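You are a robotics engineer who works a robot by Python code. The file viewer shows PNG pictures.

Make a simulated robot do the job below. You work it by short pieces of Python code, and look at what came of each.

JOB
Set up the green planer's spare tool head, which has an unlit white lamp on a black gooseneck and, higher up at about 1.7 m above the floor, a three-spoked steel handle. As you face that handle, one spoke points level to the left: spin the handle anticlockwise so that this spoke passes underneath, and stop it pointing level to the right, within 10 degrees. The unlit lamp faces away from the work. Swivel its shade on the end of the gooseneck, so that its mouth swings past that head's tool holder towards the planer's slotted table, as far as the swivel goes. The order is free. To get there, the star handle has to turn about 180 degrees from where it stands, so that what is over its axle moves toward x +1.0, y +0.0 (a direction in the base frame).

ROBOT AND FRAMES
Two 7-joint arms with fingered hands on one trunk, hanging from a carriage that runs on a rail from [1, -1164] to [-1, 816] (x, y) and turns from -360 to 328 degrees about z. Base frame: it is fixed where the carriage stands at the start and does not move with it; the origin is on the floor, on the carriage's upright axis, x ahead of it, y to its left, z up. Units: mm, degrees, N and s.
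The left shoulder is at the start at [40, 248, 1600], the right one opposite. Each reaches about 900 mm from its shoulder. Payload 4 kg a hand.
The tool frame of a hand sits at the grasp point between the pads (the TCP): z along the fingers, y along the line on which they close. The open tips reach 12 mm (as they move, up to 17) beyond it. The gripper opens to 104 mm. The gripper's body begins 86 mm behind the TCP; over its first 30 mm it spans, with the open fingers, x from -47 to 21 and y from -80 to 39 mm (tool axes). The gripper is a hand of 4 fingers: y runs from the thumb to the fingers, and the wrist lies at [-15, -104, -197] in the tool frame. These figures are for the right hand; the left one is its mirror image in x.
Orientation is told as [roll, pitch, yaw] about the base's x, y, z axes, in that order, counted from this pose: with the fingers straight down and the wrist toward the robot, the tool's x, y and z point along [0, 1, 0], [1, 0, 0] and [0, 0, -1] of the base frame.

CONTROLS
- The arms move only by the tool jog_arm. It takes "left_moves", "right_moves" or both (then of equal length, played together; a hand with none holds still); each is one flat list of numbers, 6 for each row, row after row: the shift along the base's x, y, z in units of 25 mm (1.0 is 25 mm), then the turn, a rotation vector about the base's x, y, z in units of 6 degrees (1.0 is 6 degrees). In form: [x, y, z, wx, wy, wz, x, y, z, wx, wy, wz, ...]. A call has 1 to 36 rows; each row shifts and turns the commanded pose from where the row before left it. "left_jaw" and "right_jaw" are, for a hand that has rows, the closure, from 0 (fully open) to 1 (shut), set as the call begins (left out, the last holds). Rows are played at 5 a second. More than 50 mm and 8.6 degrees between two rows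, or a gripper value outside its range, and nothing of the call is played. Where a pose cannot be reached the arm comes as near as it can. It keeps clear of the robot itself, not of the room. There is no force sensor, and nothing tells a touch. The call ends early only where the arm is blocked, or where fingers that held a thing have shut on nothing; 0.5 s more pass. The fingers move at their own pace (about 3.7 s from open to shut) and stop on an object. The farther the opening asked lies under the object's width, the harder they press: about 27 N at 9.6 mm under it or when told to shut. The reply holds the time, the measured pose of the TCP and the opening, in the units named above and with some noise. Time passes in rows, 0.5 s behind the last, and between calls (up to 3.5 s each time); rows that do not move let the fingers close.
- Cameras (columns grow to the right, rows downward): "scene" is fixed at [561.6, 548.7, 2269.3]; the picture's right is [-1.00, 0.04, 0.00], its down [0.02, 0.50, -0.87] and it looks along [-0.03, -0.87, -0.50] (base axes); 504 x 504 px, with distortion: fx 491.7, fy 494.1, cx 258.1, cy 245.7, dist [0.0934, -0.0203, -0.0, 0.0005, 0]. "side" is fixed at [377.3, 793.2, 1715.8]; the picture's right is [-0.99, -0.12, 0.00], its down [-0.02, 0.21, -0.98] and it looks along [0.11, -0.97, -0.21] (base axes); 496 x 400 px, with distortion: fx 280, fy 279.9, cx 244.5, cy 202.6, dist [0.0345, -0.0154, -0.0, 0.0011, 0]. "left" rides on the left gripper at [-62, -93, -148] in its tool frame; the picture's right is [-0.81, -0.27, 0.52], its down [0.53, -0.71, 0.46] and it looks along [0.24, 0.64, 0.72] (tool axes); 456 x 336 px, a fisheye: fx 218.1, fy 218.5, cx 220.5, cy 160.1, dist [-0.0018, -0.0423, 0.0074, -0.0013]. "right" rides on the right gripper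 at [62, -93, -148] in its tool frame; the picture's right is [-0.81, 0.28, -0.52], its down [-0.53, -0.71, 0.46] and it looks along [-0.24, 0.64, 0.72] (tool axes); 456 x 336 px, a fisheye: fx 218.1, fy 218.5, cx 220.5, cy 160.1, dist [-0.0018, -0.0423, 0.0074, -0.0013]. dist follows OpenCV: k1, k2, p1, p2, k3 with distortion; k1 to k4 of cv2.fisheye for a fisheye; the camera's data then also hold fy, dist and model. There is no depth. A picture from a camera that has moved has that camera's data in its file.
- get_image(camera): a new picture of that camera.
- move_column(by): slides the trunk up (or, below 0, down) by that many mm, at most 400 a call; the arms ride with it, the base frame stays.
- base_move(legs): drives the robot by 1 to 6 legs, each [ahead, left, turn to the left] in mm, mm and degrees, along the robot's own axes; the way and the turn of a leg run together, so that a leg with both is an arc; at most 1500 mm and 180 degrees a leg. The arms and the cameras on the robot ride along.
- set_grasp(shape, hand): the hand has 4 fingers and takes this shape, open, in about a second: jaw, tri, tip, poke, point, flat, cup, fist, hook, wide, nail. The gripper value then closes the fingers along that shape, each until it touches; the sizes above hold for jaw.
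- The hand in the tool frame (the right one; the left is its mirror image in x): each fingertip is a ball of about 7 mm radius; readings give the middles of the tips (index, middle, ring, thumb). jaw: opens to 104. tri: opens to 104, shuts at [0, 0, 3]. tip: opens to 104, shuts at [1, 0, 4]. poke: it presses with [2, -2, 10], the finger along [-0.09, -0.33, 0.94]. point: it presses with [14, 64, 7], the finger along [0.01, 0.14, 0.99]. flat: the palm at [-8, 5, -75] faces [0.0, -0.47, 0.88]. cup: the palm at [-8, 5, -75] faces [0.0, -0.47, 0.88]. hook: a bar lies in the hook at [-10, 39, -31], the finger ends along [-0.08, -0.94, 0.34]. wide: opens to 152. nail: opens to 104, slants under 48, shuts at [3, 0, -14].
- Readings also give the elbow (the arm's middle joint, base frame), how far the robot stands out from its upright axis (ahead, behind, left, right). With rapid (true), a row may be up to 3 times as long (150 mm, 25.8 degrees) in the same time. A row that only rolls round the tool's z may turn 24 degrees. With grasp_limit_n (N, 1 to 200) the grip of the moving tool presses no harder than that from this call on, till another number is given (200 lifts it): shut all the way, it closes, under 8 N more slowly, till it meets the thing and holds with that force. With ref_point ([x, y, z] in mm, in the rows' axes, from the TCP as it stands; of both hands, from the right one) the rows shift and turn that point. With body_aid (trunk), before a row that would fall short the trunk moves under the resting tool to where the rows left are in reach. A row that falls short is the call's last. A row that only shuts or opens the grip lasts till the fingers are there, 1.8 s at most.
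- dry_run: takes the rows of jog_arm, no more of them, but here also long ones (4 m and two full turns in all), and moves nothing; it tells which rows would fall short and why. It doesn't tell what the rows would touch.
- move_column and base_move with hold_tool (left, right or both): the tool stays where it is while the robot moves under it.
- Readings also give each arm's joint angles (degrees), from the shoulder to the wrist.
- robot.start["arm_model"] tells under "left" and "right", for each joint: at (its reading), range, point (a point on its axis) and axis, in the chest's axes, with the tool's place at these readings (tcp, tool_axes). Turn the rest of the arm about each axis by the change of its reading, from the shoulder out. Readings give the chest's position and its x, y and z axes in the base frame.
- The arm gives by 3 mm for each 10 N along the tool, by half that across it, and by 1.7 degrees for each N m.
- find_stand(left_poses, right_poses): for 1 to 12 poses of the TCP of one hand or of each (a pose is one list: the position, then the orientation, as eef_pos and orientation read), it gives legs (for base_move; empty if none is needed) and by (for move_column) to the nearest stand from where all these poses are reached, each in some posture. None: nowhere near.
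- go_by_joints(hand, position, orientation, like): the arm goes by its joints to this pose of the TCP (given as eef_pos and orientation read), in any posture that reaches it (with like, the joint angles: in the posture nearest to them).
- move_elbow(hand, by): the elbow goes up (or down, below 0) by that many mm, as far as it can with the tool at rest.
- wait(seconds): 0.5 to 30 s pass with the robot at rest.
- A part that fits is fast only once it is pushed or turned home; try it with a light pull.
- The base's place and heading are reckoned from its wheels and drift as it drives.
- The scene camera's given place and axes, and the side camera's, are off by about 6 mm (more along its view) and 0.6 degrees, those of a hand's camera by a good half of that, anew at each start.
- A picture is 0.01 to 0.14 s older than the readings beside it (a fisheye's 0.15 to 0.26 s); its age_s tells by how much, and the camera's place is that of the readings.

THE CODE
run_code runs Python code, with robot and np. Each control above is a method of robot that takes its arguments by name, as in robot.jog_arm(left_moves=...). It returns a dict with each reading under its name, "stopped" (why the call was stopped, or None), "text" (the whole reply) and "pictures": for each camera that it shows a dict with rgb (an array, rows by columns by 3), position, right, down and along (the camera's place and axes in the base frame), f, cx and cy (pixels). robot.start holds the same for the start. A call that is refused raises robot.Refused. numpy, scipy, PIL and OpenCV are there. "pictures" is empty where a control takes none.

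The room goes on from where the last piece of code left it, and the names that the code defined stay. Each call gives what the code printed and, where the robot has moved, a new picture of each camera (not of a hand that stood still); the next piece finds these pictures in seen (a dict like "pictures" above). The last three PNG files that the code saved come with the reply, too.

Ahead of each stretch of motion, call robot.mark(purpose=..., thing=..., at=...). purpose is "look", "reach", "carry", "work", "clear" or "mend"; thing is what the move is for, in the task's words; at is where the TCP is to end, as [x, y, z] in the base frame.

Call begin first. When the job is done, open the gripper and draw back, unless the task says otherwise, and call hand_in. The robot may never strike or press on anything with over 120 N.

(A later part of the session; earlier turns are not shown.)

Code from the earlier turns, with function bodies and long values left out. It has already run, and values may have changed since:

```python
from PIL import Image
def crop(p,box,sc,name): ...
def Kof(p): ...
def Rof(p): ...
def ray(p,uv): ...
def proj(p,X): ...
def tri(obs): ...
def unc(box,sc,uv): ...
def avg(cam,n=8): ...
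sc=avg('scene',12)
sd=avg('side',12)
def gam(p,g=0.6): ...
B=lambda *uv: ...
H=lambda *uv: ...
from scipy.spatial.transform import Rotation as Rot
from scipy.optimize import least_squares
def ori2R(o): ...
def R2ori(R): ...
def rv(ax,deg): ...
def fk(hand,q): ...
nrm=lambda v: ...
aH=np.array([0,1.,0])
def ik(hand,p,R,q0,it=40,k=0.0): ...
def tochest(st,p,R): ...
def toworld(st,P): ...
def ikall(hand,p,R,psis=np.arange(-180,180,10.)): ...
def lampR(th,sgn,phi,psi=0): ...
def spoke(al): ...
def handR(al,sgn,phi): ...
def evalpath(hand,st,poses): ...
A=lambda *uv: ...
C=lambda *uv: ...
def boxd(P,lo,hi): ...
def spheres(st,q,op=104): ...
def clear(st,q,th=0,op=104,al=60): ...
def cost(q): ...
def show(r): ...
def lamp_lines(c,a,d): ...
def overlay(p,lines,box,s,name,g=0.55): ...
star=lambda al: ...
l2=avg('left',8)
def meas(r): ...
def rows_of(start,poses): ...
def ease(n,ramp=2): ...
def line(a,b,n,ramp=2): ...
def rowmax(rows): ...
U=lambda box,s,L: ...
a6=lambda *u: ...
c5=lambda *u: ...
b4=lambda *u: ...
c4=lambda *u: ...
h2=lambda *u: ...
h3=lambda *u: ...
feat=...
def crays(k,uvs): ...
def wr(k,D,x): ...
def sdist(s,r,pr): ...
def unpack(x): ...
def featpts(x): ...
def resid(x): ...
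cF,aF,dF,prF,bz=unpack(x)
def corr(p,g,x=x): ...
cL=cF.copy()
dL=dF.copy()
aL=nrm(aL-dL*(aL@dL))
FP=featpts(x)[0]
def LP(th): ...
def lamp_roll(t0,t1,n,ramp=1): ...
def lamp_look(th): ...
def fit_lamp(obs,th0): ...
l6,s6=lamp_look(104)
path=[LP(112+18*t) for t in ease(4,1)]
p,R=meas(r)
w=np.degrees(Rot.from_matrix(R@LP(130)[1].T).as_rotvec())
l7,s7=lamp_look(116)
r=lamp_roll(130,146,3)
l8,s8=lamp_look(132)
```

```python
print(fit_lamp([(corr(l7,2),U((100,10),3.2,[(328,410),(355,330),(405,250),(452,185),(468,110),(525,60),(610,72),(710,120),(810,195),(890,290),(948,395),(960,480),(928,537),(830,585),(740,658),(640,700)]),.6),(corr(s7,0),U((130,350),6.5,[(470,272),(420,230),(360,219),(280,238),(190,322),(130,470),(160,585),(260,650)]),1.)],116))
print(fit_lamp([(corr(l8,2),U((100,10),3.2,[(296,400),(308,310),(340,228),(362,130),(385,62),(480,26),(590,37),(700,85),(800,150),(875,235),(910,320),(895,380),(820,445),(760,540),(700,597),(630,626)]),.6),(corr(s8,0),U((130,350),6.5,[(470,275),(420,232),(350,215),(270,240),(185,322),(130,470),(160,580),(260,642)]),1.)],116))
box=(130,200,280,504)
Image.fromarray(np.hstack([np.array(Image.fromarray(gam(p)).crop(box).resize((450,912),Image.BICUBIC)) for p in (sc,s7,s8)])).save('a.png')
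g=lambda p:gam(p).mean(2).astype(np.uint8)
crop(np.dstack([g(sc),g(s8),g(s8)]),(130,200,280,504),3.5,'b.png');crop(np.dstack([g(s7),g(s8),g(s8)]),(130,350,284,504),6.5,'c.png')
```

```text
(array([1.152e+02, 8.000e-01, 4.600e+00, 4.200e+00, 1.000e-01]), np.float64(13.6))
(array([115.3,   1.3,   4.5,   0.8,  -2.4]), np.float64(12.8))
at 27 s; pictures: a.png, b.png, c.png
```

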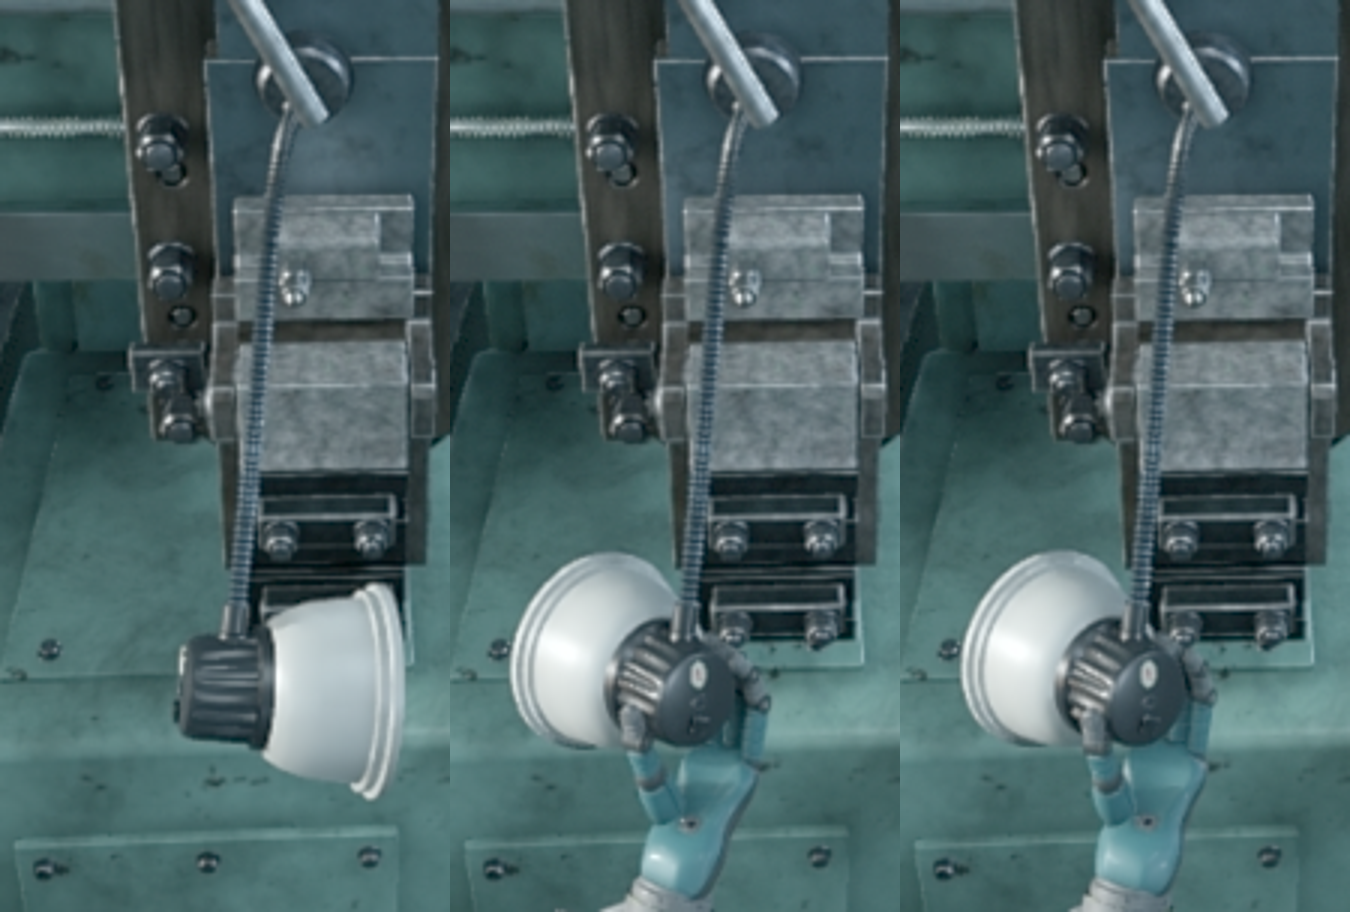

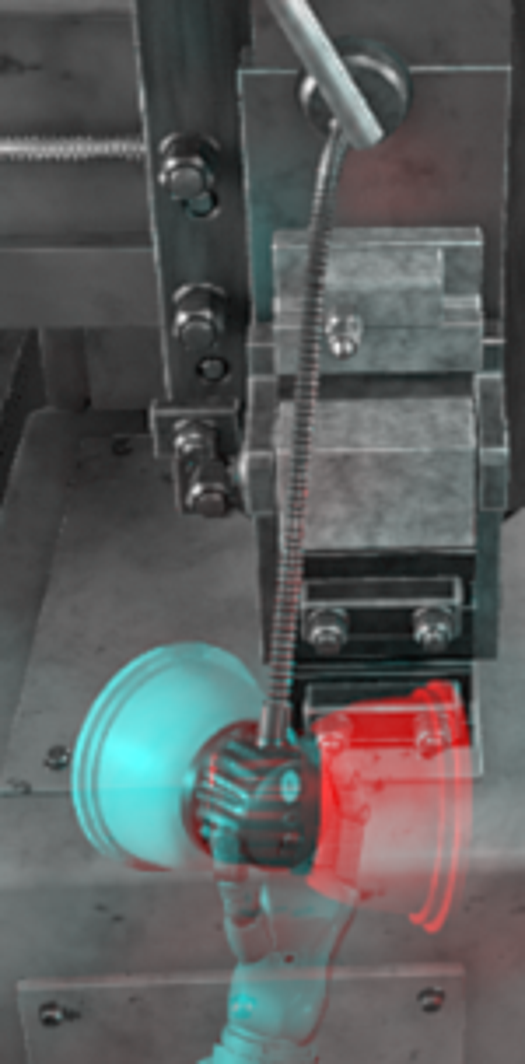

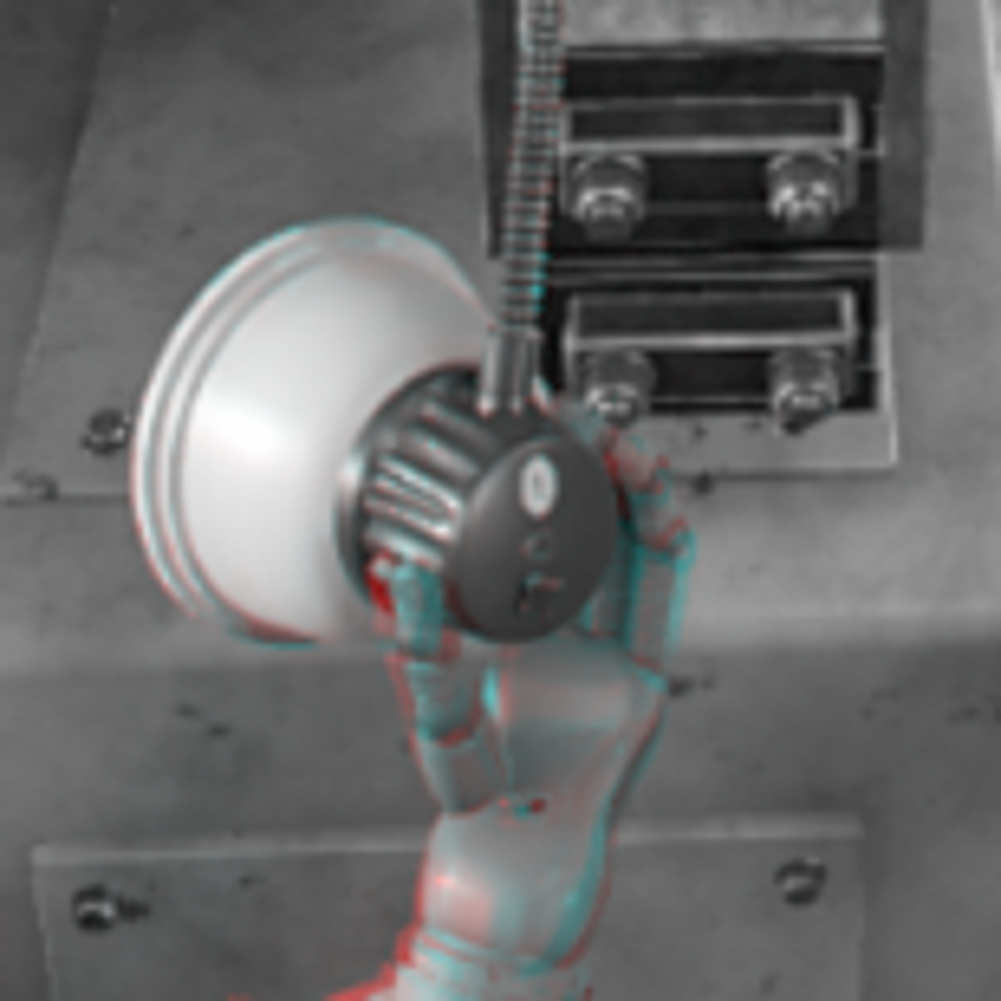

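```python
thL=115.; dE=rv(aL,thL)@dL; cH=np.mean([FP[k] for k in('left','up','low')],0); al0=57.2
st=(-103.9,-52,1380); st2=(-103.9,-52,1620)
rel=[LP(146-t) for t in (3,6,8,10)]
Rh=handR(al0,-1,25); rH=108.; GH=(cH+rH*spoke(al0),Rh); preH=(GH[0]-75*Rh[:,2],Rh)
def bez(P,t):
    P=[np.array(p,float) for p in P]
    while len(P)>1: P=[a*(1-t)+b*t for a,b in zip(P[:-1],P[1:])]
    return P[0]
p0,Rr=rel[-1]; pOut=np.array([590,-125,1410.])
w=Rot.from_matrix(Rh@Rr.T).as_rotvec(); print(np.degrees(w).round())
out=[(bez([p0,p0-75*dE,pOut],t),Rot.from_rotvec(w*0.15*t**3).as_matrix()@Rr) for t in ease(7,2)]
a=(out[-1][0]+[0,0,240],out[-1][1])
ln=line(a,preH,16,2); up=[(bez([a[0],preH[0]-130*Rh[:,2],preH[0]],t),R) for (p,R),t in zip(ln,ease(16,2))]
print(rowmax(rows_of(LP(146),rel+out)),rowmax(rows_of(a,up)))
qq=np.array(r['left_joint angles'])
for p,R in rel+out:
    qq,e=ik('left',*tochest(st,p,R),qq); print(p.round(),qq.round(),clear(st,qq,thL,96,al0))
for z in (1420,1460,1500,1560,1620): print(z,clear((st[0],st[1],z),qq,thL,104,al0))
for i,(p,R) in enumerate(up+[GH]):
    qq,e=ik('left',*tochest(st2,p,R),qq)
    if i%2==0: print(p.round(),qq.round(),clear(st2,qq,thL,60,al0))
for t in range(10,191,10):
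    qq,e=ik('left',*tochest(st2,cH+rH*spoke(al0+t),handR(al0+t,-1,25)),qq)
    if t%30==0: print(t,qq.round(),clear(st2,qq,thL,20,al0+t))
```

```text
[   9. -137.   73.]
(np.float64(28.1), np.float64(7.0)) (np.float64(46.4), np.float64(9.4))
[ 643. -234. 1349.] [  6.  17.  30.  97. -38.  69. -67.] {'cab': 329, 'head': 99, 'lamp': -12, 'neck': 35, 'star': 387}
[ 643. -234. 1349.] [  6.  18.  30.  97. -37.  70. -64.] {'cab': 331, 'head': 100, 'lamp': -10, 'neck': 35, 'star': 387}
[ 643. -234. 1349.] [  6.  18.  29.  97. -36.  70. -63.] {'cab': 332, 'head': 101, 'lamp': -9, 'neck': 35, 'star': 386}
[ 643. -234. 1349.] [  5.  19.  29.  97. -35.  70. -61.] {'cab': 332, 'head': 102, 'lamp': -7, 'neck': 35, 'star': 386}
[ 637. -227. 1353.] [  4.  19.  30.  99. -35.  70. -60.] {'cab': 340, 'head': 109, 'lamp': -2, 'neck': 32, 'star': 385}
[ 626. -213. 1361.] [  2.  19.  32. 102. -34.  69. -59.] {'cab': 355, 'head': 123, 'lamp': 0, 'neck': 30, 'star': 385}
[ 613. -192. 1373.] [ -1.  19.  35. 107. -34.  68. -58.] {'cab': 378, 'head': 144, 'lamp': 2, 'neck': 37, 'star': 386}
[ 602. -170. 1385.] [ -3.  19.  38. 110. -33.  69. -58.] {'cab': 400, 'head': 165, 'lamp': 3, 'neck': 50, 'star': 390}
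[ 595. -148. 1398.] [ -4.  20.  42. 111. -34.  71. -60.] {'cab': 422, 'head': 186, 'lamp': 14, 'neck': 64, 'star': 397}
[ 591. -133. 1406.] [ -4.  21.  45. 111. -35.  74. -63.] {'cab': 438, 'head': 200, 'lamp': 25, 'neck': 70, 'star': 402}
[ 590. -125. 1410.] [ -4.  22.  46. 111. -36.  76. -65.] {'cab': 445, 'head': 208, 'lamp': 29, 'neck': 73, 'star': 405}
1420 {'cab': 475, 'head': 204, 'lamp': 45, 'neck': 75, 'star': 376}
1460 {'cab': 506, 'head': 205, 'lamp': 66, 'neck': 87, 'star': 351}
1500 {'cab': 532, 'head': 210, 'lamp': 89, 'neck': 101, 'star': 328}
1560 {'cab': 557, 'head': 227, 'lamp': 130, 'neck': 124, 'star': 301}
1620 {'cab': 586, 'head': 256, 'lamp': 177, 'neck': 152, 'star': 284}
[ 593. -133. 1665.] [ -1.  24.  45. 110. -37.  74. -67.] {'cab': 584, 'head': 267, 'lamp': 185, 'neck': 159, 'star': 292}
[ 606. -172. 1732.] [ 10.  34.  40. 107. -44.  70. -73.] {'cab': 589, 'head': 279, 'lamp': 222, 'neck': 162, 'star': 250}
[ 617. -217. 1801.] [ 25.  44.  29. 100. -52.  67. -82.] {'cab': 613, 'head': 281, 'lamp': 232, 'neck': 169, 'star': 207}
[ 624. -260. 1855.] [ 42.  51.  16.  93. -59.  65. -92.] {'cab': 645, 'head': 242, 'lamp': 234, 'neck': 185, 'star': 167}
[ 627. -301. 1896.] [  59.   53.    2.   87.  -68.   63. -101.] {'cab': 669, 'head': 203, 'lamp': 236, 'neck': 213, 'star': 129}
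[ 625. -340. 1922.] [  71.   51.   -9.   84.  -80.   62. -110.] {'cab': 684, 'head': 168, 'lamp': 240, 'neck': 240, 'star': 103}
[ 618. -377. 1935.] [  78.   50.  -16.   85.  -91.   59. -117.] {'cab': 693, 'head': 137, 'lamp': 244, 'neck': 248, 'star': 83}
[ 609. -406. 1934.] [  81.   49.  -21.   88. -102.   55. -122.] {'cab': 695, 'head': 111, 'lamp': 245, 'neck': 246, 'star': 66}
[ 580. -479. 1916.] [  82.   42.  -28.   88. -113.   49. -117.] {'cab': 671, 'head': 38, 'lamp': 223, 'neck': 210, 'star': 18}
30 [  86.   38.  -26.   76. -112.   57.  -97.] {'cab': 677, 'head': 46, 'lamp': 229, 'neck': 211, 'star': -1}
60 [  88.   36.  -23.   65. -109.   63.  -78.] {'cab': 679, 'head': 46, 'lamp': 233, 'neck': 205, 'star': -1}
90 [  87.   35.  -20.   58. -105.   68.  -58.] {'cab': 672, 'head': 46, 'lamp': 227, 'neck': 176, 'star': -1}
120 [  81.   35.  -16.   58. -101.   71.  -35.] {'cab': 650, 'head': 46, 'lamp': 205, 'neck': 135, 'star': -1}
150 [ 71.  35. -11.  66. -96.  72.  -7.] {'cab': 616, 'head': 46, 'lamp': 177, 'neck': 88, 'star': -1}
180 [ 61.  34.  -7.  77. -92.  70.  23.] {'cab': 583, 'head': 46, 'lamp': 156, 'neck': 40, 'star': -1}
at 27 s; pictures: none, as the robot has not moved
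```

```python
def handclear(p,R,op):
    h=op/2+7
    V=[((-6,h,3),7),((11,h,3),7),((28,h,0),7),((-8,h*.6+30,-28),10),((30,h*.6+30,-28),10),((0,-h,3),7),((0,-h*.5-25,-30),12),((0,-45,-65),20),((12,15,-75),30),((-62,-93,-148),25)]
    P=p+np.array([v for v,_ in V])@R.T-(cL+[3,1,0]); s=P@dE; rr=np.linalg.norm(P-np.outer(s,dE),axis=1)
    return (sdist(s,rr,prF)-[k for _,k in V]).round().astype(int)
print('now',handclear(*meas(r),78))
unw=[2,5,9,14]; back=[0,0,1,5]
rel=[(LP(146-t)[0]-b*dE,LP(146-t)[1]) for t,b in zip(unw,back)]
p0,Rr=rel[-1]; pOut=np.array([592,-112,1415.])
w=Rot.from_matrix(Rh@Rr.T).as_rotvec()
out=[(bez([p0,p0-75*dE,pOut],t),Rot.from_rotvec(w*0.12*max(0,(t-.45)/.55)**2).as_matrix()@Rr) for t in ease(8,2)]
for i,(p,R) in enumerate(rel+out):
    op=min(104,max(78,68+5.6*(i+1))); print(p.round(),round(op),handclear(p,R,op),handclear(p,R,104))
print(rowmax(rows_of(LP(146),rel+out))); print(robot.dry_run(left_moves=rows_of(LP(146),rel+out))['text'])
```

```text
now [-7  4 14 -6 25 -4  6 22  6 93]
[ 643. -234. 1349.] 78 [ -8   2  13 -10  22  -4   4  20   3  93] [-4 10 22 -6 26  8 10 20  3 93]
[ 643. -234. 1349.] 79 [-6  4 13 -7 24 -2  5 20  4 92] [-1 12 24 -3 28  9 10 20  4 92]
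[ 642. -233. 1349.] 85 [-2  8 16 -1 28  1  6 20  6 90] [ 2 14 24  2 31 11 10 20  6 90]
[ 640. -231. 1351.] 90 [ 2 12 18  7 30  5  8 21 10 89] [ 8 19 24  9 33 12 11 21 10 89]
[ 635. -225. 1354.] 96 [ 8 16 21 12 32  9 10 21 11 91] [11 19 25 13 34 13 12 21 11 91]
[ 626. -213. 1361.] 102 [13 18 24 19 33 16 13 23 12 95] [14 20 25 20 34 17 14 23 12 95]
[ 615. -194. 1371.] 104 [ 12  21  34  18  39  36  29  30  15 103] [ 12  21  34  18  39  36  29  30  15 103]
[ 605. -175. 1382.] 104 [ 18  35  51  17  51  59  50  46  26 115] [ 18  35  51  17  51  59  50  46  26 115]
[ 599. -155. 1393.] 104 [ 35  52  68  26  64  84  74  66  41 127] [ 35  52  68  26  64  84  74  66  41 127]
[ 594. -134. 1404.] 104 [ 52  68  83  39  75 112 100  88  55 138] [ 52  68  83  39  75 112 100  88  55 138]
[ 592. -119. 1411.] 104 [ 63  77  91  48  81 131 118 104  64 151] [ 63  77  91  48  81 131 118 104  64 151]
[ 592. -112. 1415.] 104 [ 67  81  95  51  83 141 128 112  69 158] [ 67  81  95  51  83 141 128 112  69 158]
(np.float64(24.2), np.float64(6.3))
every row is in reach
left fingertips at the last pose, as now bent (base frame): [[576.0, -153.0, 1405.0], [567.0, -142.0, 1407.0], [551.0, -135.0, 1404.0], [616.0, -74.0, 1431.0]]
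at 27 s; pictures: scene, side
```

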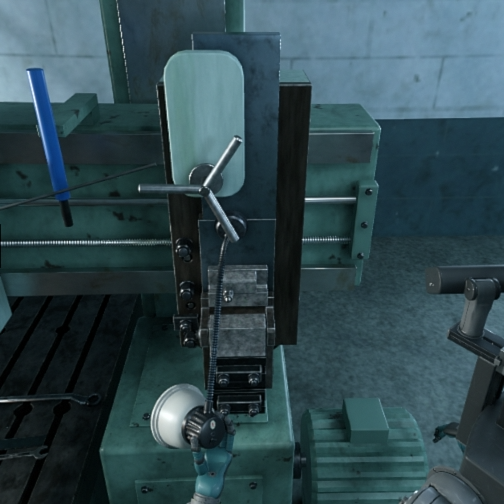

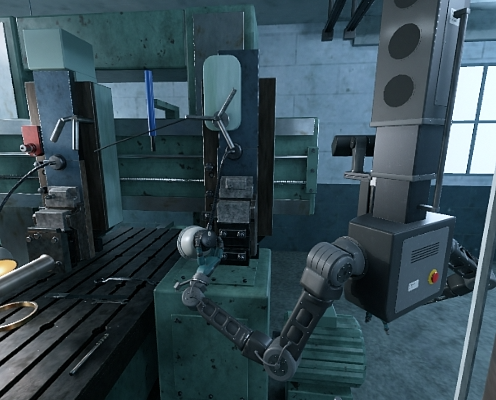

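```python
robot.mark(purpose='clear',thing='shade of the unlit white lamp',at=pOut.tolist())
r=robot.jog_arm(left_moves=rows_of(LP(146),[LP(145.2)]+rel+out),left_jaw=0.0); show(r)
l9,s9=lamp_look(115)
crop(np.dstack([g(s8),g(s9),g(s9)]),(130,350,284,504),6.5,'c.png')
```

```text
{'stopped': None, 't': 30.1, 'left_eef_pos': [591.7, -112.3, 1413.8], 'left_orientation': [178.5, 16.0, -113.8], 'left_grip_width': 97.3, 'left_fingertips': [[-5.4, 57.8, 2.8], [10.8, 58.7, 4.1], [28.4, 58.8, 0.0], [1.1, -60.2, 1.4]], 'left_joint angles': [-5.2, 22.9, 47.3, 110.7, -32.2, 75.6, -58.4], 'left_elbow': [333.6, 115.0, 1089.2], 'right_eef_pos': [-172.1, -619.1, 760.0], 'robot x, y, heading': [-2.5, -102.5, -52.0], 'chest position': [-0.1, -104.2, 1380.6]}
at 32 s; pictures: scene, left, side, a.png, b.png, c.png
```

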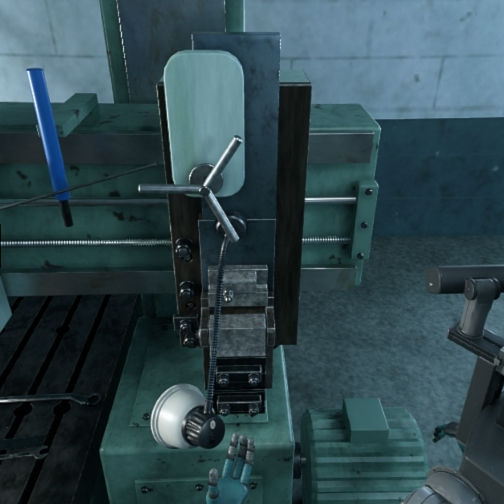

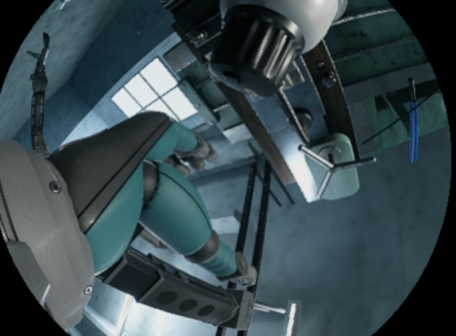

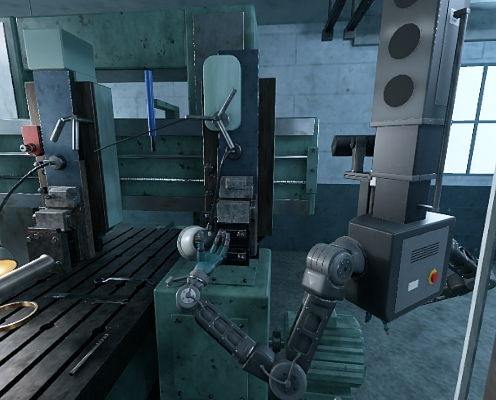

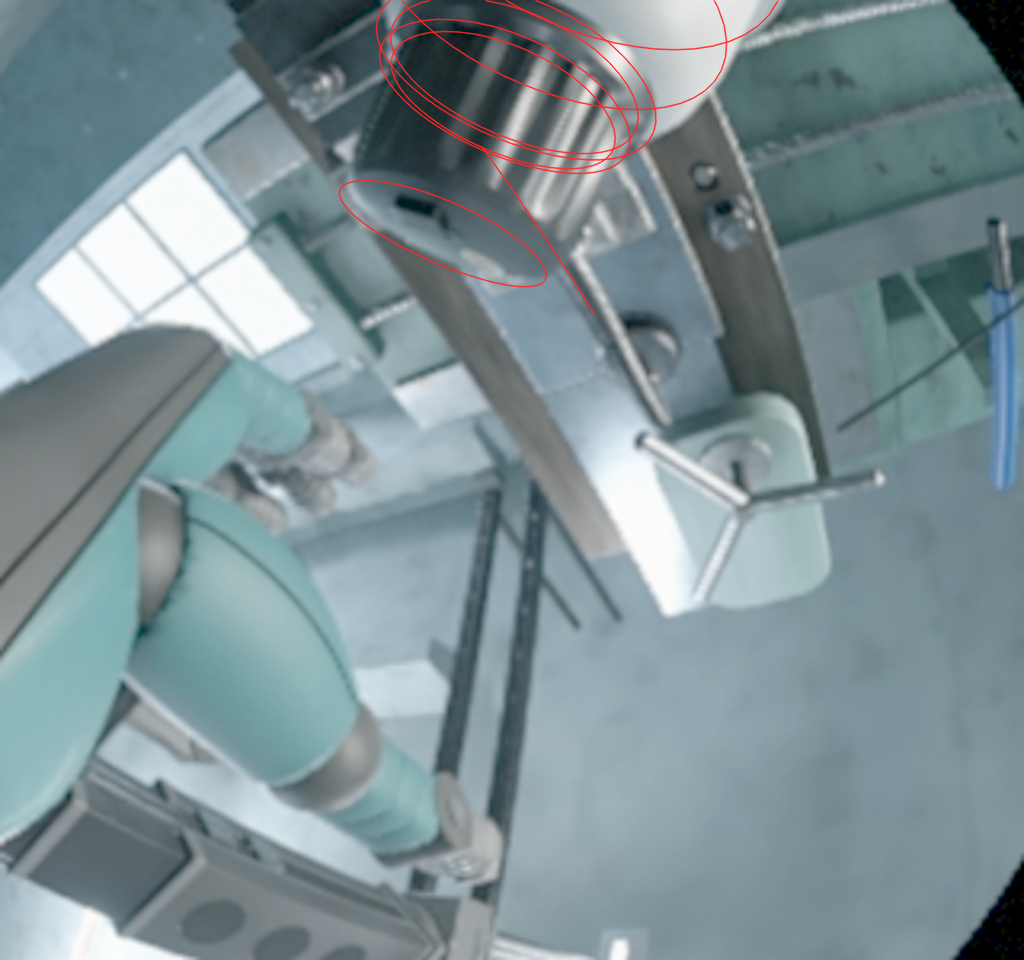

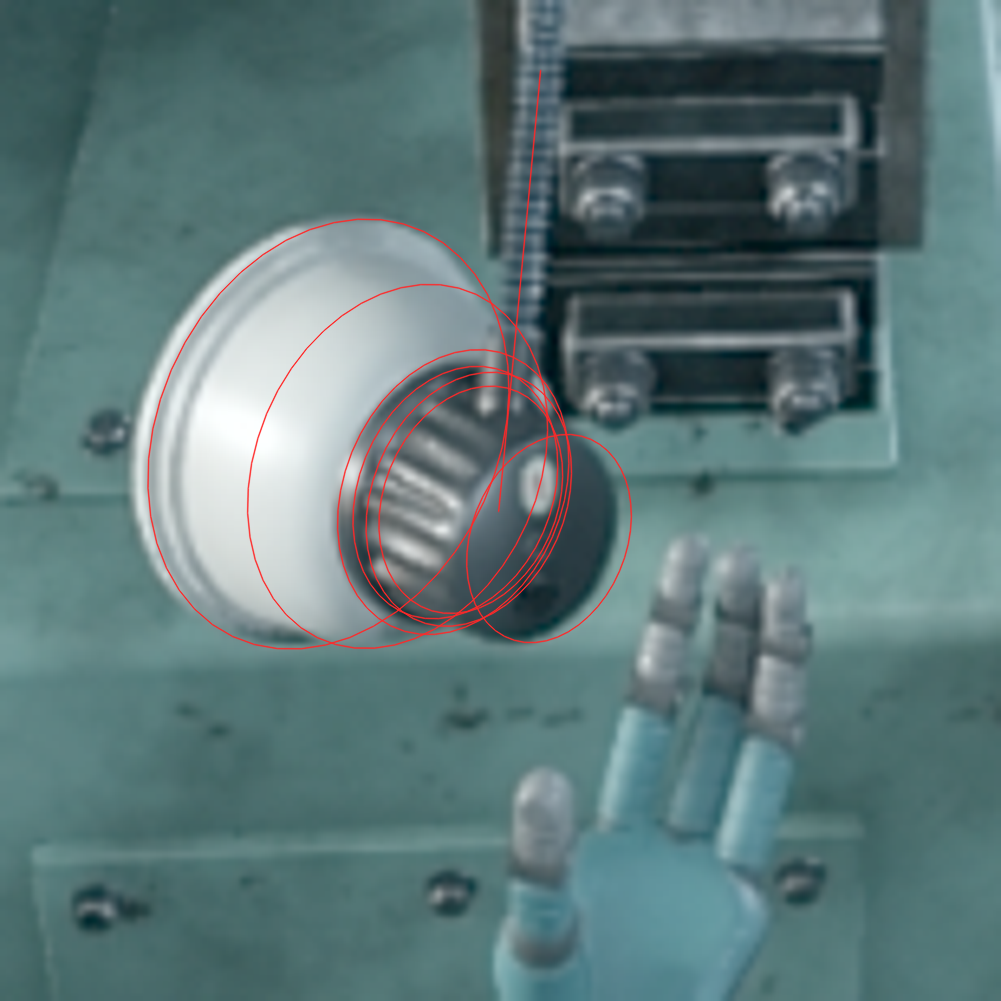

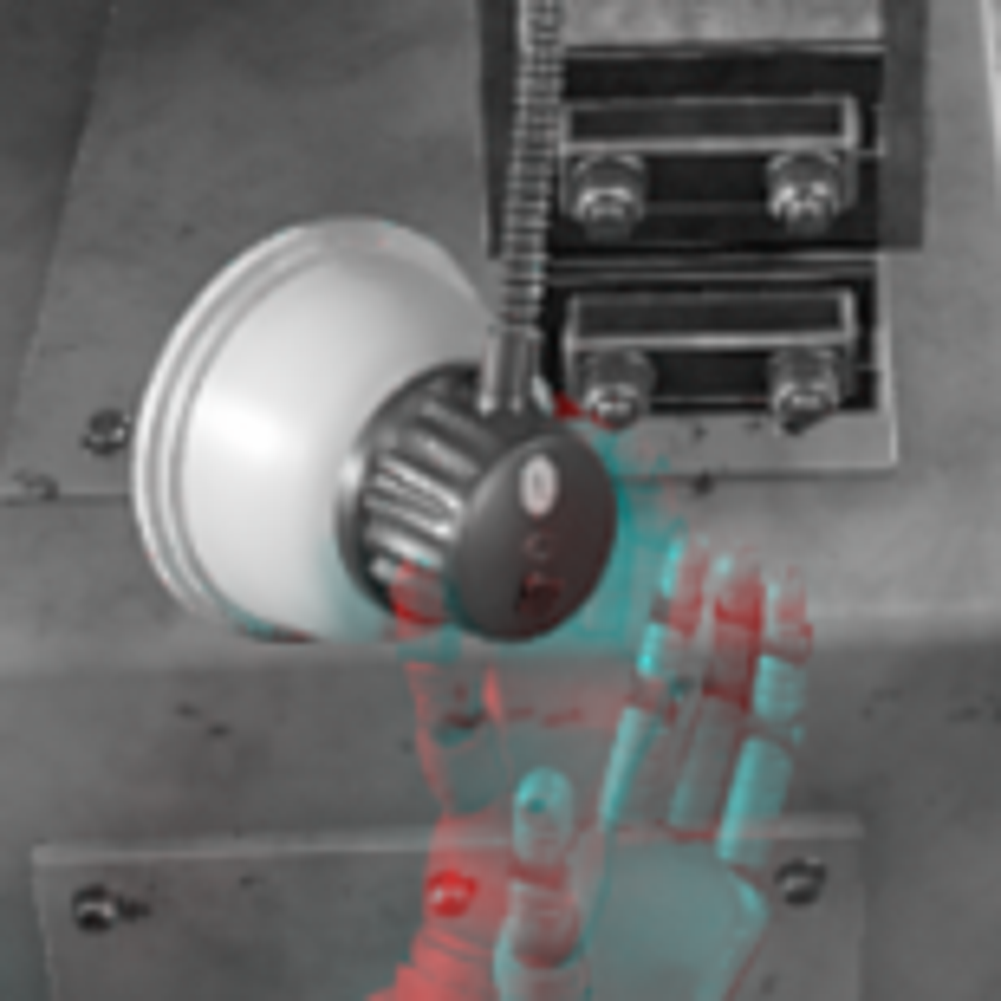

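```python
qq=np.array(r['left_joint angles'])
cl=[clear((st[0],st[1],z),qq,thL,104,al0) for z in range(1380,1621,30)]; print([min(c.values()) for c in cl]); assert min(min(c.values()) for c in cl)>25
robot.mark(purpose='reach',thing='three-spoked steel handle',at=GH[0].tolist())
r=robot.move_column(by=235); show(r); assert r['stopped'] is None
a=meas(r); st2=(-104,-52,r['chest position'][2]); preH=(GH[0]-60*Rh[:,2],Rh)
n=19; up=[(bez([a[0],preH[0]-110*Rh[:,2],preH[0]],t),R) for (p,R),t in zip(line(a,preH,n,2),ease(n,2))]
rows=rows_of(a,up); print(rowmax(rows))
d=robot.dry_run(left_moves=rows_of(a,up+[GH]+[(cH+rH*spoke(al0+t),handR(al0+t,-1,25)) for t in range(12,193,12)])); print(d['text'])
if d['text'].startswith('every row'):
    r=robot.jog_arm(left_moves=rows,left_jaw=0.45); show(r)
    l10=avg('left',8); s10=avg('scene',4)
    overlay(corr(l10,2),star(al0),(120,40,420,336),3.6,'a.png',.55); crop(gam(l10,.55),(120,40,420,336),3.6,'b.png')
```

```text
[43, 55, 67, 85, 102, 121, 138, 151, 166]
{'stopped': None, 't': 35.3, 'left_eef_pos': [591.8, -111.7, 1646.8], 'left_orientation': [178.4, 15.9, -113.9], 'left_grip_width': 97.3, 'left_fingertips': [[-5.4, 57.8, 2.8], [10.8, 58.7, 4.1], [28.4, 58.8, 0.0], [1.1, -60.2, 1.4]], 'left_joint angles': [-5.5, 22.9, 47.2, 110.8, -31.9, 75.4, -58.7], 'left_elbow': [331.2, 114.6, 1324.6], 'right_eef_pos': [-172.0, -620.9, 996.2], 'robot x, y, heading': [-2.5, -102.5, -52.0], 'chest position': [0.6, -103.0, 1615.8]}
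(np.float64(40.9), np.float64(8.2))
every row is in reach
left fingertips at the last pose, as now bent (base frame): [[632.0, -507.0, 1702.0], [625.0, -508.0, 1717.0], [618.0, -505.0, 1733.0], [729.0, -455.0, 1745.0]]
{'stopped': None, 't': 39.6, 'left_eef_pos': [602.2, -424.5, 1929.9], 'left_orientation': [-74.7, -29.3, -29.0], 'left_grip_width': 57.1, 'left_fingertips': [[-5.7, 36.0, 4.2], [11.5, 36.1, 3.8], [27.5, 37.7, -0.2], [-0.1, -35.8, 2.9]], 'left_joint angles': [82.8, 47.0, -24.3, 87.7, -106.2, 53.3, -120.9], 'left_elbow': [543.0, -25.0, 1613.5], 'right_eef_pos': [-172.1, -620.7, 996.6], 'robot x, y, heading': [-2.5, -102.5, -52.0], 'chest position': [0.6, -103.0, 1615.9]}
at 40 s; pictures: scene, right, left, side, a.png, b.png
```

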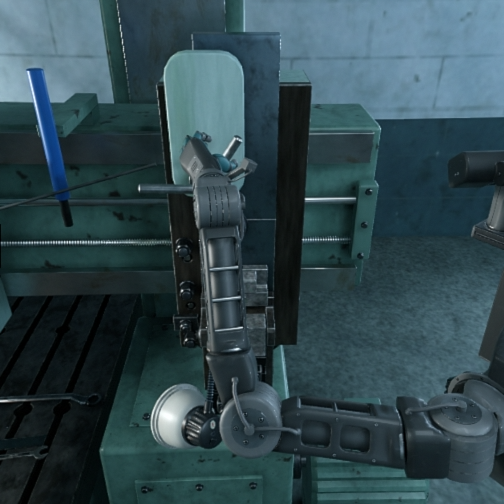

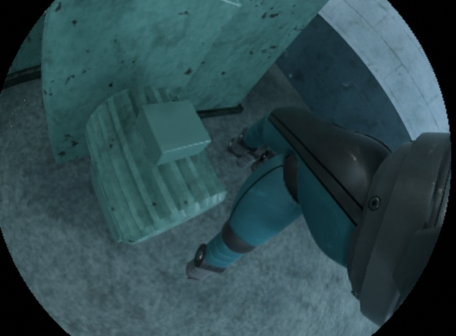

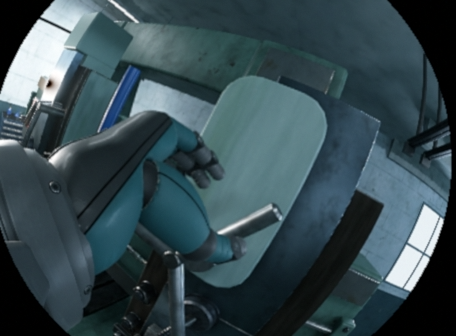

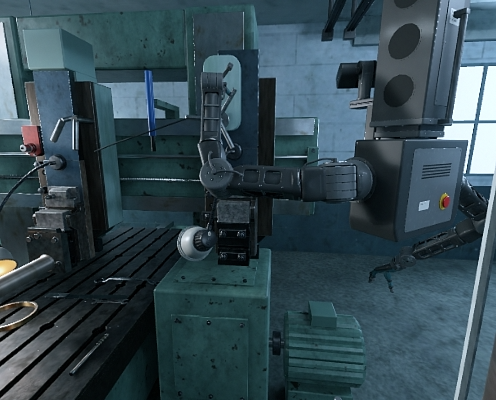

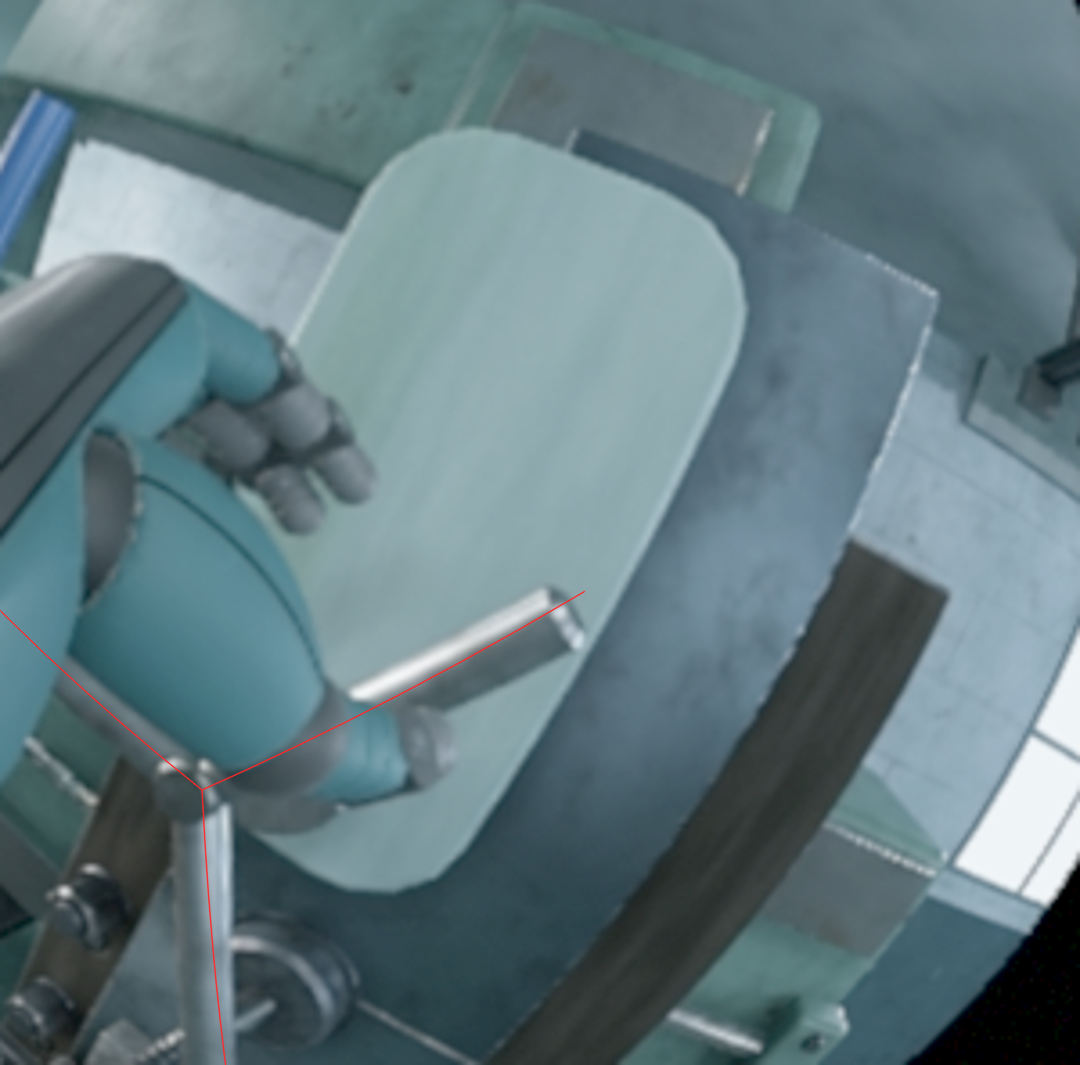

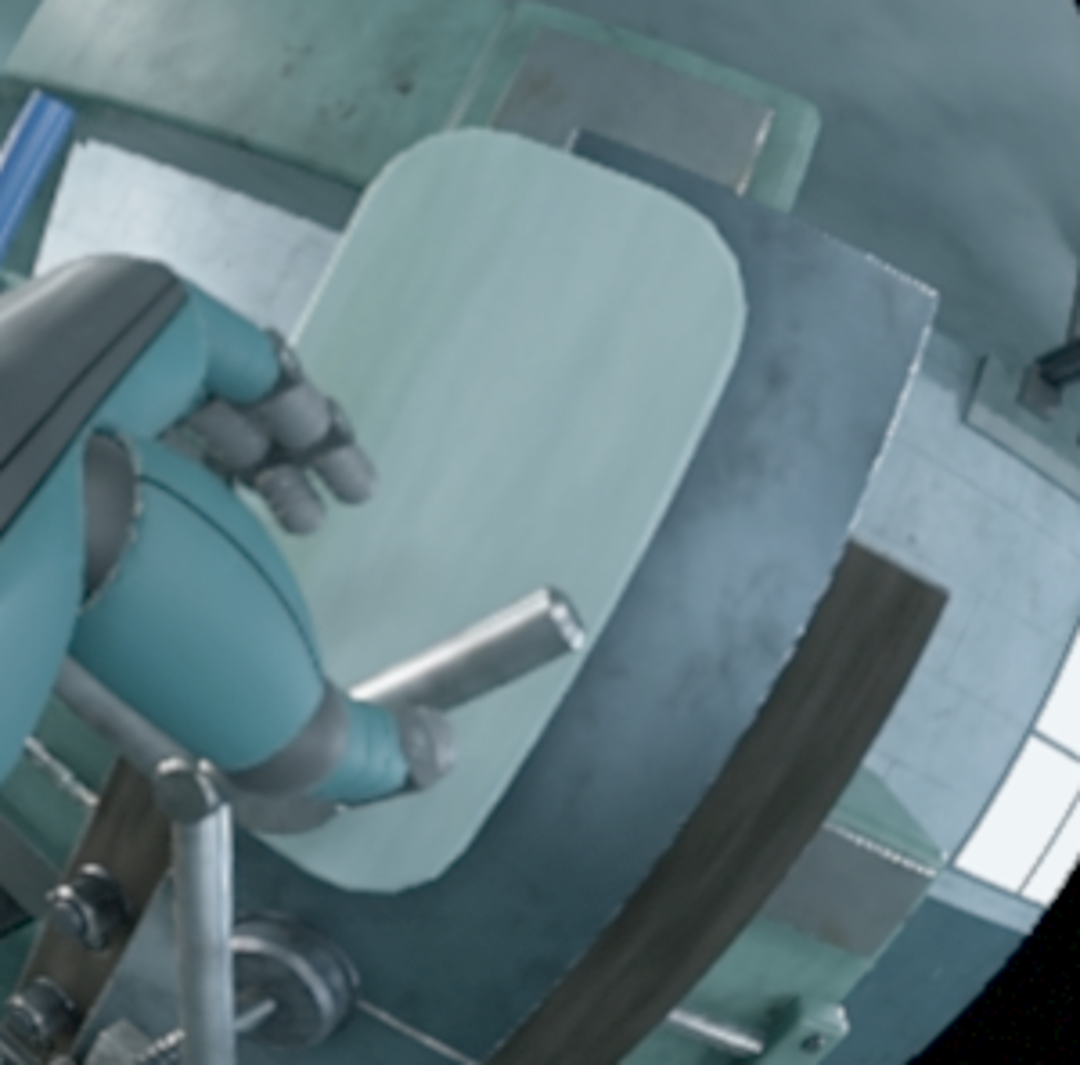

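```python
h9=lambda *u:unc((100,10),3.2,u);h10=lambda *u:unc((120,40),3.6,u)
CC={'sc':corr(sc,0),'sd':corr(sd,1),'l2':corr(l2,2),'l9':corr(l9,2),'l10':corr(l10,2)}
F2={k:dict(feat[k]) for k in('hub','left','up','low')}
F2['hub'].update(l10=h10(182,790),l9=h9(745,510));F2['up'].update(l10=h10(566,619),l9=h9(699,597));F2['left'].update(l9=h9(880,479));F2['low'].update(l9=h9(641,440))
sg={'sc':2,'sd':3.5,'l2':3,'l9':3,'l10':1}
def f(y):
    c=y[:3];Q=Rot.from_rotvec(np.radians([y[6],0,y[7]])).as_matrix()
    X={'hub':c+y[5]*Q@aH,'up':c+y[4]*Q@spoke(y[3]),'left':c+y[4]*Q@spoke(y[3]+120),'low':c+y[4]*Q@spoke(y[3]-120)}
    return np.concatenate([np.cross(X[n]-ray(CC[k],u)[0],ray(CC[k],u)[1])/sg[k] for n,o in F2.items() for k,u in o.items()])
s=least_squares(f,np.r_[cH,57,145,10,0,0]); print(s.x.round(1),s.cost)
for n,o in F2.items(): print(n,tri([(CC[k],u) for k,u in o.items()]))
print('dia',np.linalg.norm(ray(CC['l10'],h10(545,590))[1]-ray(CC['l10'],h10(578,652))[1])*np.linalg.norm(FP['up']-l10['position']))
```

```text
[ 6.4040e+02 -4.7730e+02  1.8233e+03  5.6500e+01  1.4320e+02  3.0000e+00
 -1.5000e+00 -6.0000e-01] 27.880063634060605
hub (array([ 641.7, -477.5, 1824. ]), [2.8, 1.5, 2.3, 3.4, 2.6])
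left (array([ 785.3, -479.2, 1832.6]), [1.5, 2.1, 1.4, 3.5])
up (array([ 560.8, -475.3, 1943.8]), [3.9, 0.7, 2.2, 4.8, 3.8])
low (array([ 573.3, -479.3, 1697. ]), [3.1, 2.6, 0.5, 3.8])
dia 20.101825350422015
at 40 s; pictures: none, as the robot has not moved
```

```python
cH=np.array([640.5,-477.5,1823.5]); al0=56.8; rH=112.
def HP(t):
    R=handR(al0+t,-1,25); return cH+rH*spoke(al0+t)+3*R[:,2],R
cur=meas(r)
robot.mark(purpose='reach',thing='three-spoked steel handle',at=HP(0)[0].tolist())
r=robot.jog_arm(left_moves=rows_of(cur,line(cur,HP(0),5,1)),left_jaw=0.62); show(r); print(meas(r)[0]-HP(0)[0])
r=robot.jog_arm(left_moves=[0]*6,left_jaw=1.0); show(r); print(meas(r)[0]-HP(0)[0])
l11=avg('left',6)
overlay(corr(l11,2),star(al0),(100,40,400,336),3.6,'a.png',.55)
```

```text
{'stopped': None, 't': 41.1, 'left_eef_pos': [577.5, -480.7, 1917.8], 'left_orientation': [-74.6, -29.6, -29.0], 'left_grip_width': 38.1, 'left_fingertips': [[-6.0, 26.7, 4.3], [11.0, 27.3, 4.3], [28.0, 27.1, -0.2], [-0.3, -27.2, 2.9]], 'left_joint angles': [83.3, 41.6, -28.9, 87.1, -113.3, 49.7, -116.8], 'left_elbow': [534.4, -56.7, 1610.8], 'right_eef_pos': [-172.0, -620.6, 996.6], 'robot x, y, heading': [-2.5, -102.4, -52.0], 'chest position': [0.6, -102.9, 1615.9]}
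[-0.61202333 -0.48107664  1.27662755]
{'stopped': None, 't': 43.0, 'left_eef_pos': [576.2, -483.8, 1916.6], 'left_orientation': [-74.4, -29.7, -29.3], 'left_grip_width': 11.8, 'left_fingertips': [[-8.3, 11.9, 4.0], [10.7, 13.2, 4.5], [27.6, 16.0, 0.0], [-0.7, -11.9, 2.5]], 'left_joint angles': [83.3, 41.4, -29.1, 87.0, -113.4, 49.6, -117.0], 'left_elbow': [537.4, -56.8, 1611.6], 'right_eef_pos': [-172.2, -621.0, 996.7], 'robot x, y, heading': [-2.5, -102.5, -52.0], 'chest position': [0.5, -103.1, 1615.9]}
[-1.91202333 -3.58107664  0.07662755]
at 43 s; pictures: scene, left, side, a.png
```

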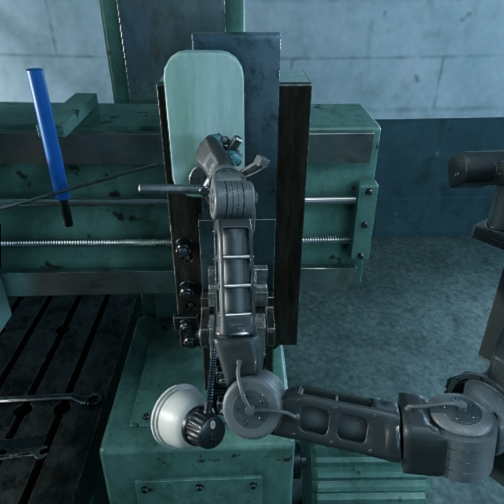

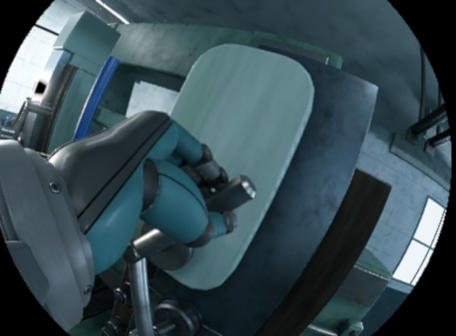

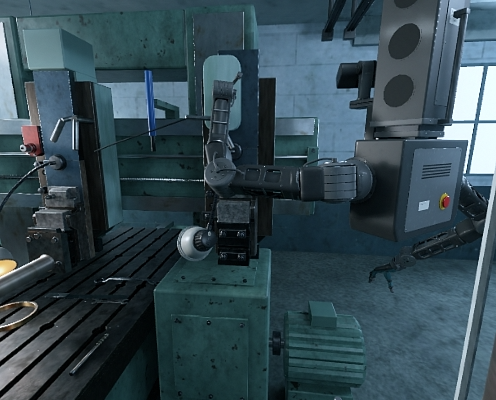

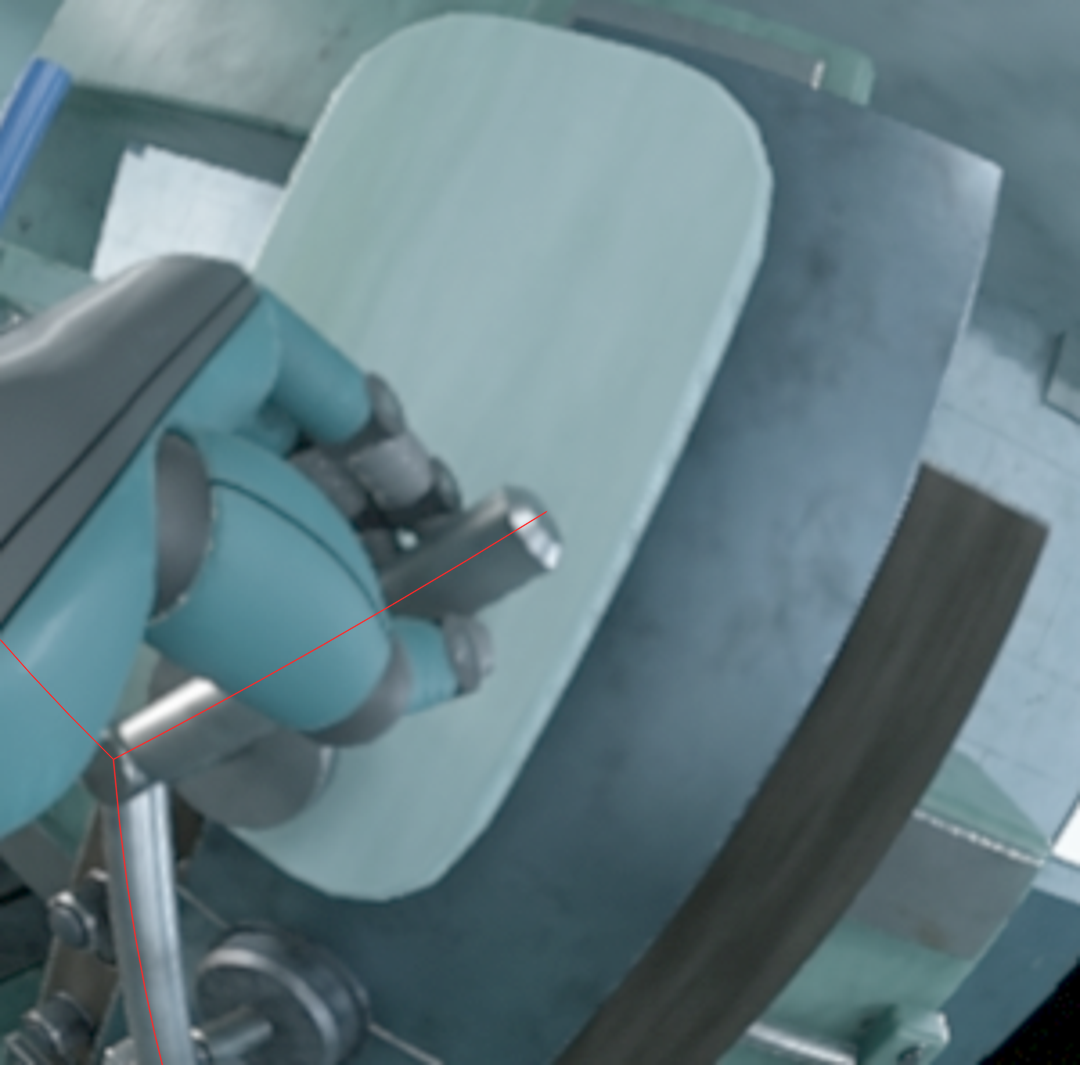

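```python
print('rod end',tri([(CC['sc'],a6(216,326)),(CC['l2'],h2(220,408)),(CC['l9'],h9(840,430))]))
def HP2(t):
    p,R=HP(t); return p+min(1,t/15)*2*R[:,2],R
def hturn(t0,t1,n,ramp=2):
    rows=rows_of(HP2(t0),[HP2(t0+(t1-t0)*t) for t in ease(n,ramp)]); print(rowmax(rows))
    r=robot.jog_arm(left_moves=rows); show(r); p,R=meas(r); e=p-HP2(t1)[0]
    print('dev radial,tang,axial',np.round([e@spoke(al0+t1),e@spoke(al0+t1+90),e[1]],1),np.degrees(Rot.from_matrix(R@HP2(t1)[1].T).as_rotvec()).round(1)); return r
def hlook(t):
    l=avg('left',4);s=avg('scene',6);d=avg('side',6)
    overlay(corr(l,2),star(al0+t),(100,40,400,336),3,'a.png',.55); overlay(corr(s,0),star(al0+t),(120,110,300,290),5.5,'b.png',.6); overlay(corr(d,1),star(al0+t),(170,70,270,170),9,'c.png',.6); return l,s,d
robot.mark(purpose='work',thing='three-spoked steel handle',at=HP2(183)[0].tolist())
r=hturn(0,90,13); _=hlook(90)
```

```text
rod end (array([ 761.8, -577.9, 1852.4]), [4.2, 2.2, 5.5])
(np.float64(16.0), np.float64(8.2))
{'stopped': None, 't': 46.0, 'left_eef_pos': [730.7, -487.9, 1891.9], 'left_orientation': [-122.8, 49.0, -40.4], 'left_grip_width': 10.4, 'left_fingertips': [[-8.0, 8.2, 3.3], [9.8, 10.1, 2.5], [27.5, 13.7, -0.5], [-0.9, -10.7, 1.8]], 'left_joint angles': [89.6, 33.4, -21.4, 54.6, -105.3, 67.3, -59.9], 'left_elbow': [521.8, -98.0, 1642.6], 'right_eef_pos': [-171.3, -620.4, 996.0], 'robot x, y, heading': [-2.5, -102.5, -52.0], 'chest position': [0.6, -103.2, 1616.4]}
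dev radial,tang,axial [ 0.9 -5.7 -5.9] [-0.2 -0.3 -0. ]
at 46 s; pictures: scene, left, side, a.png, b.png, c.png
```

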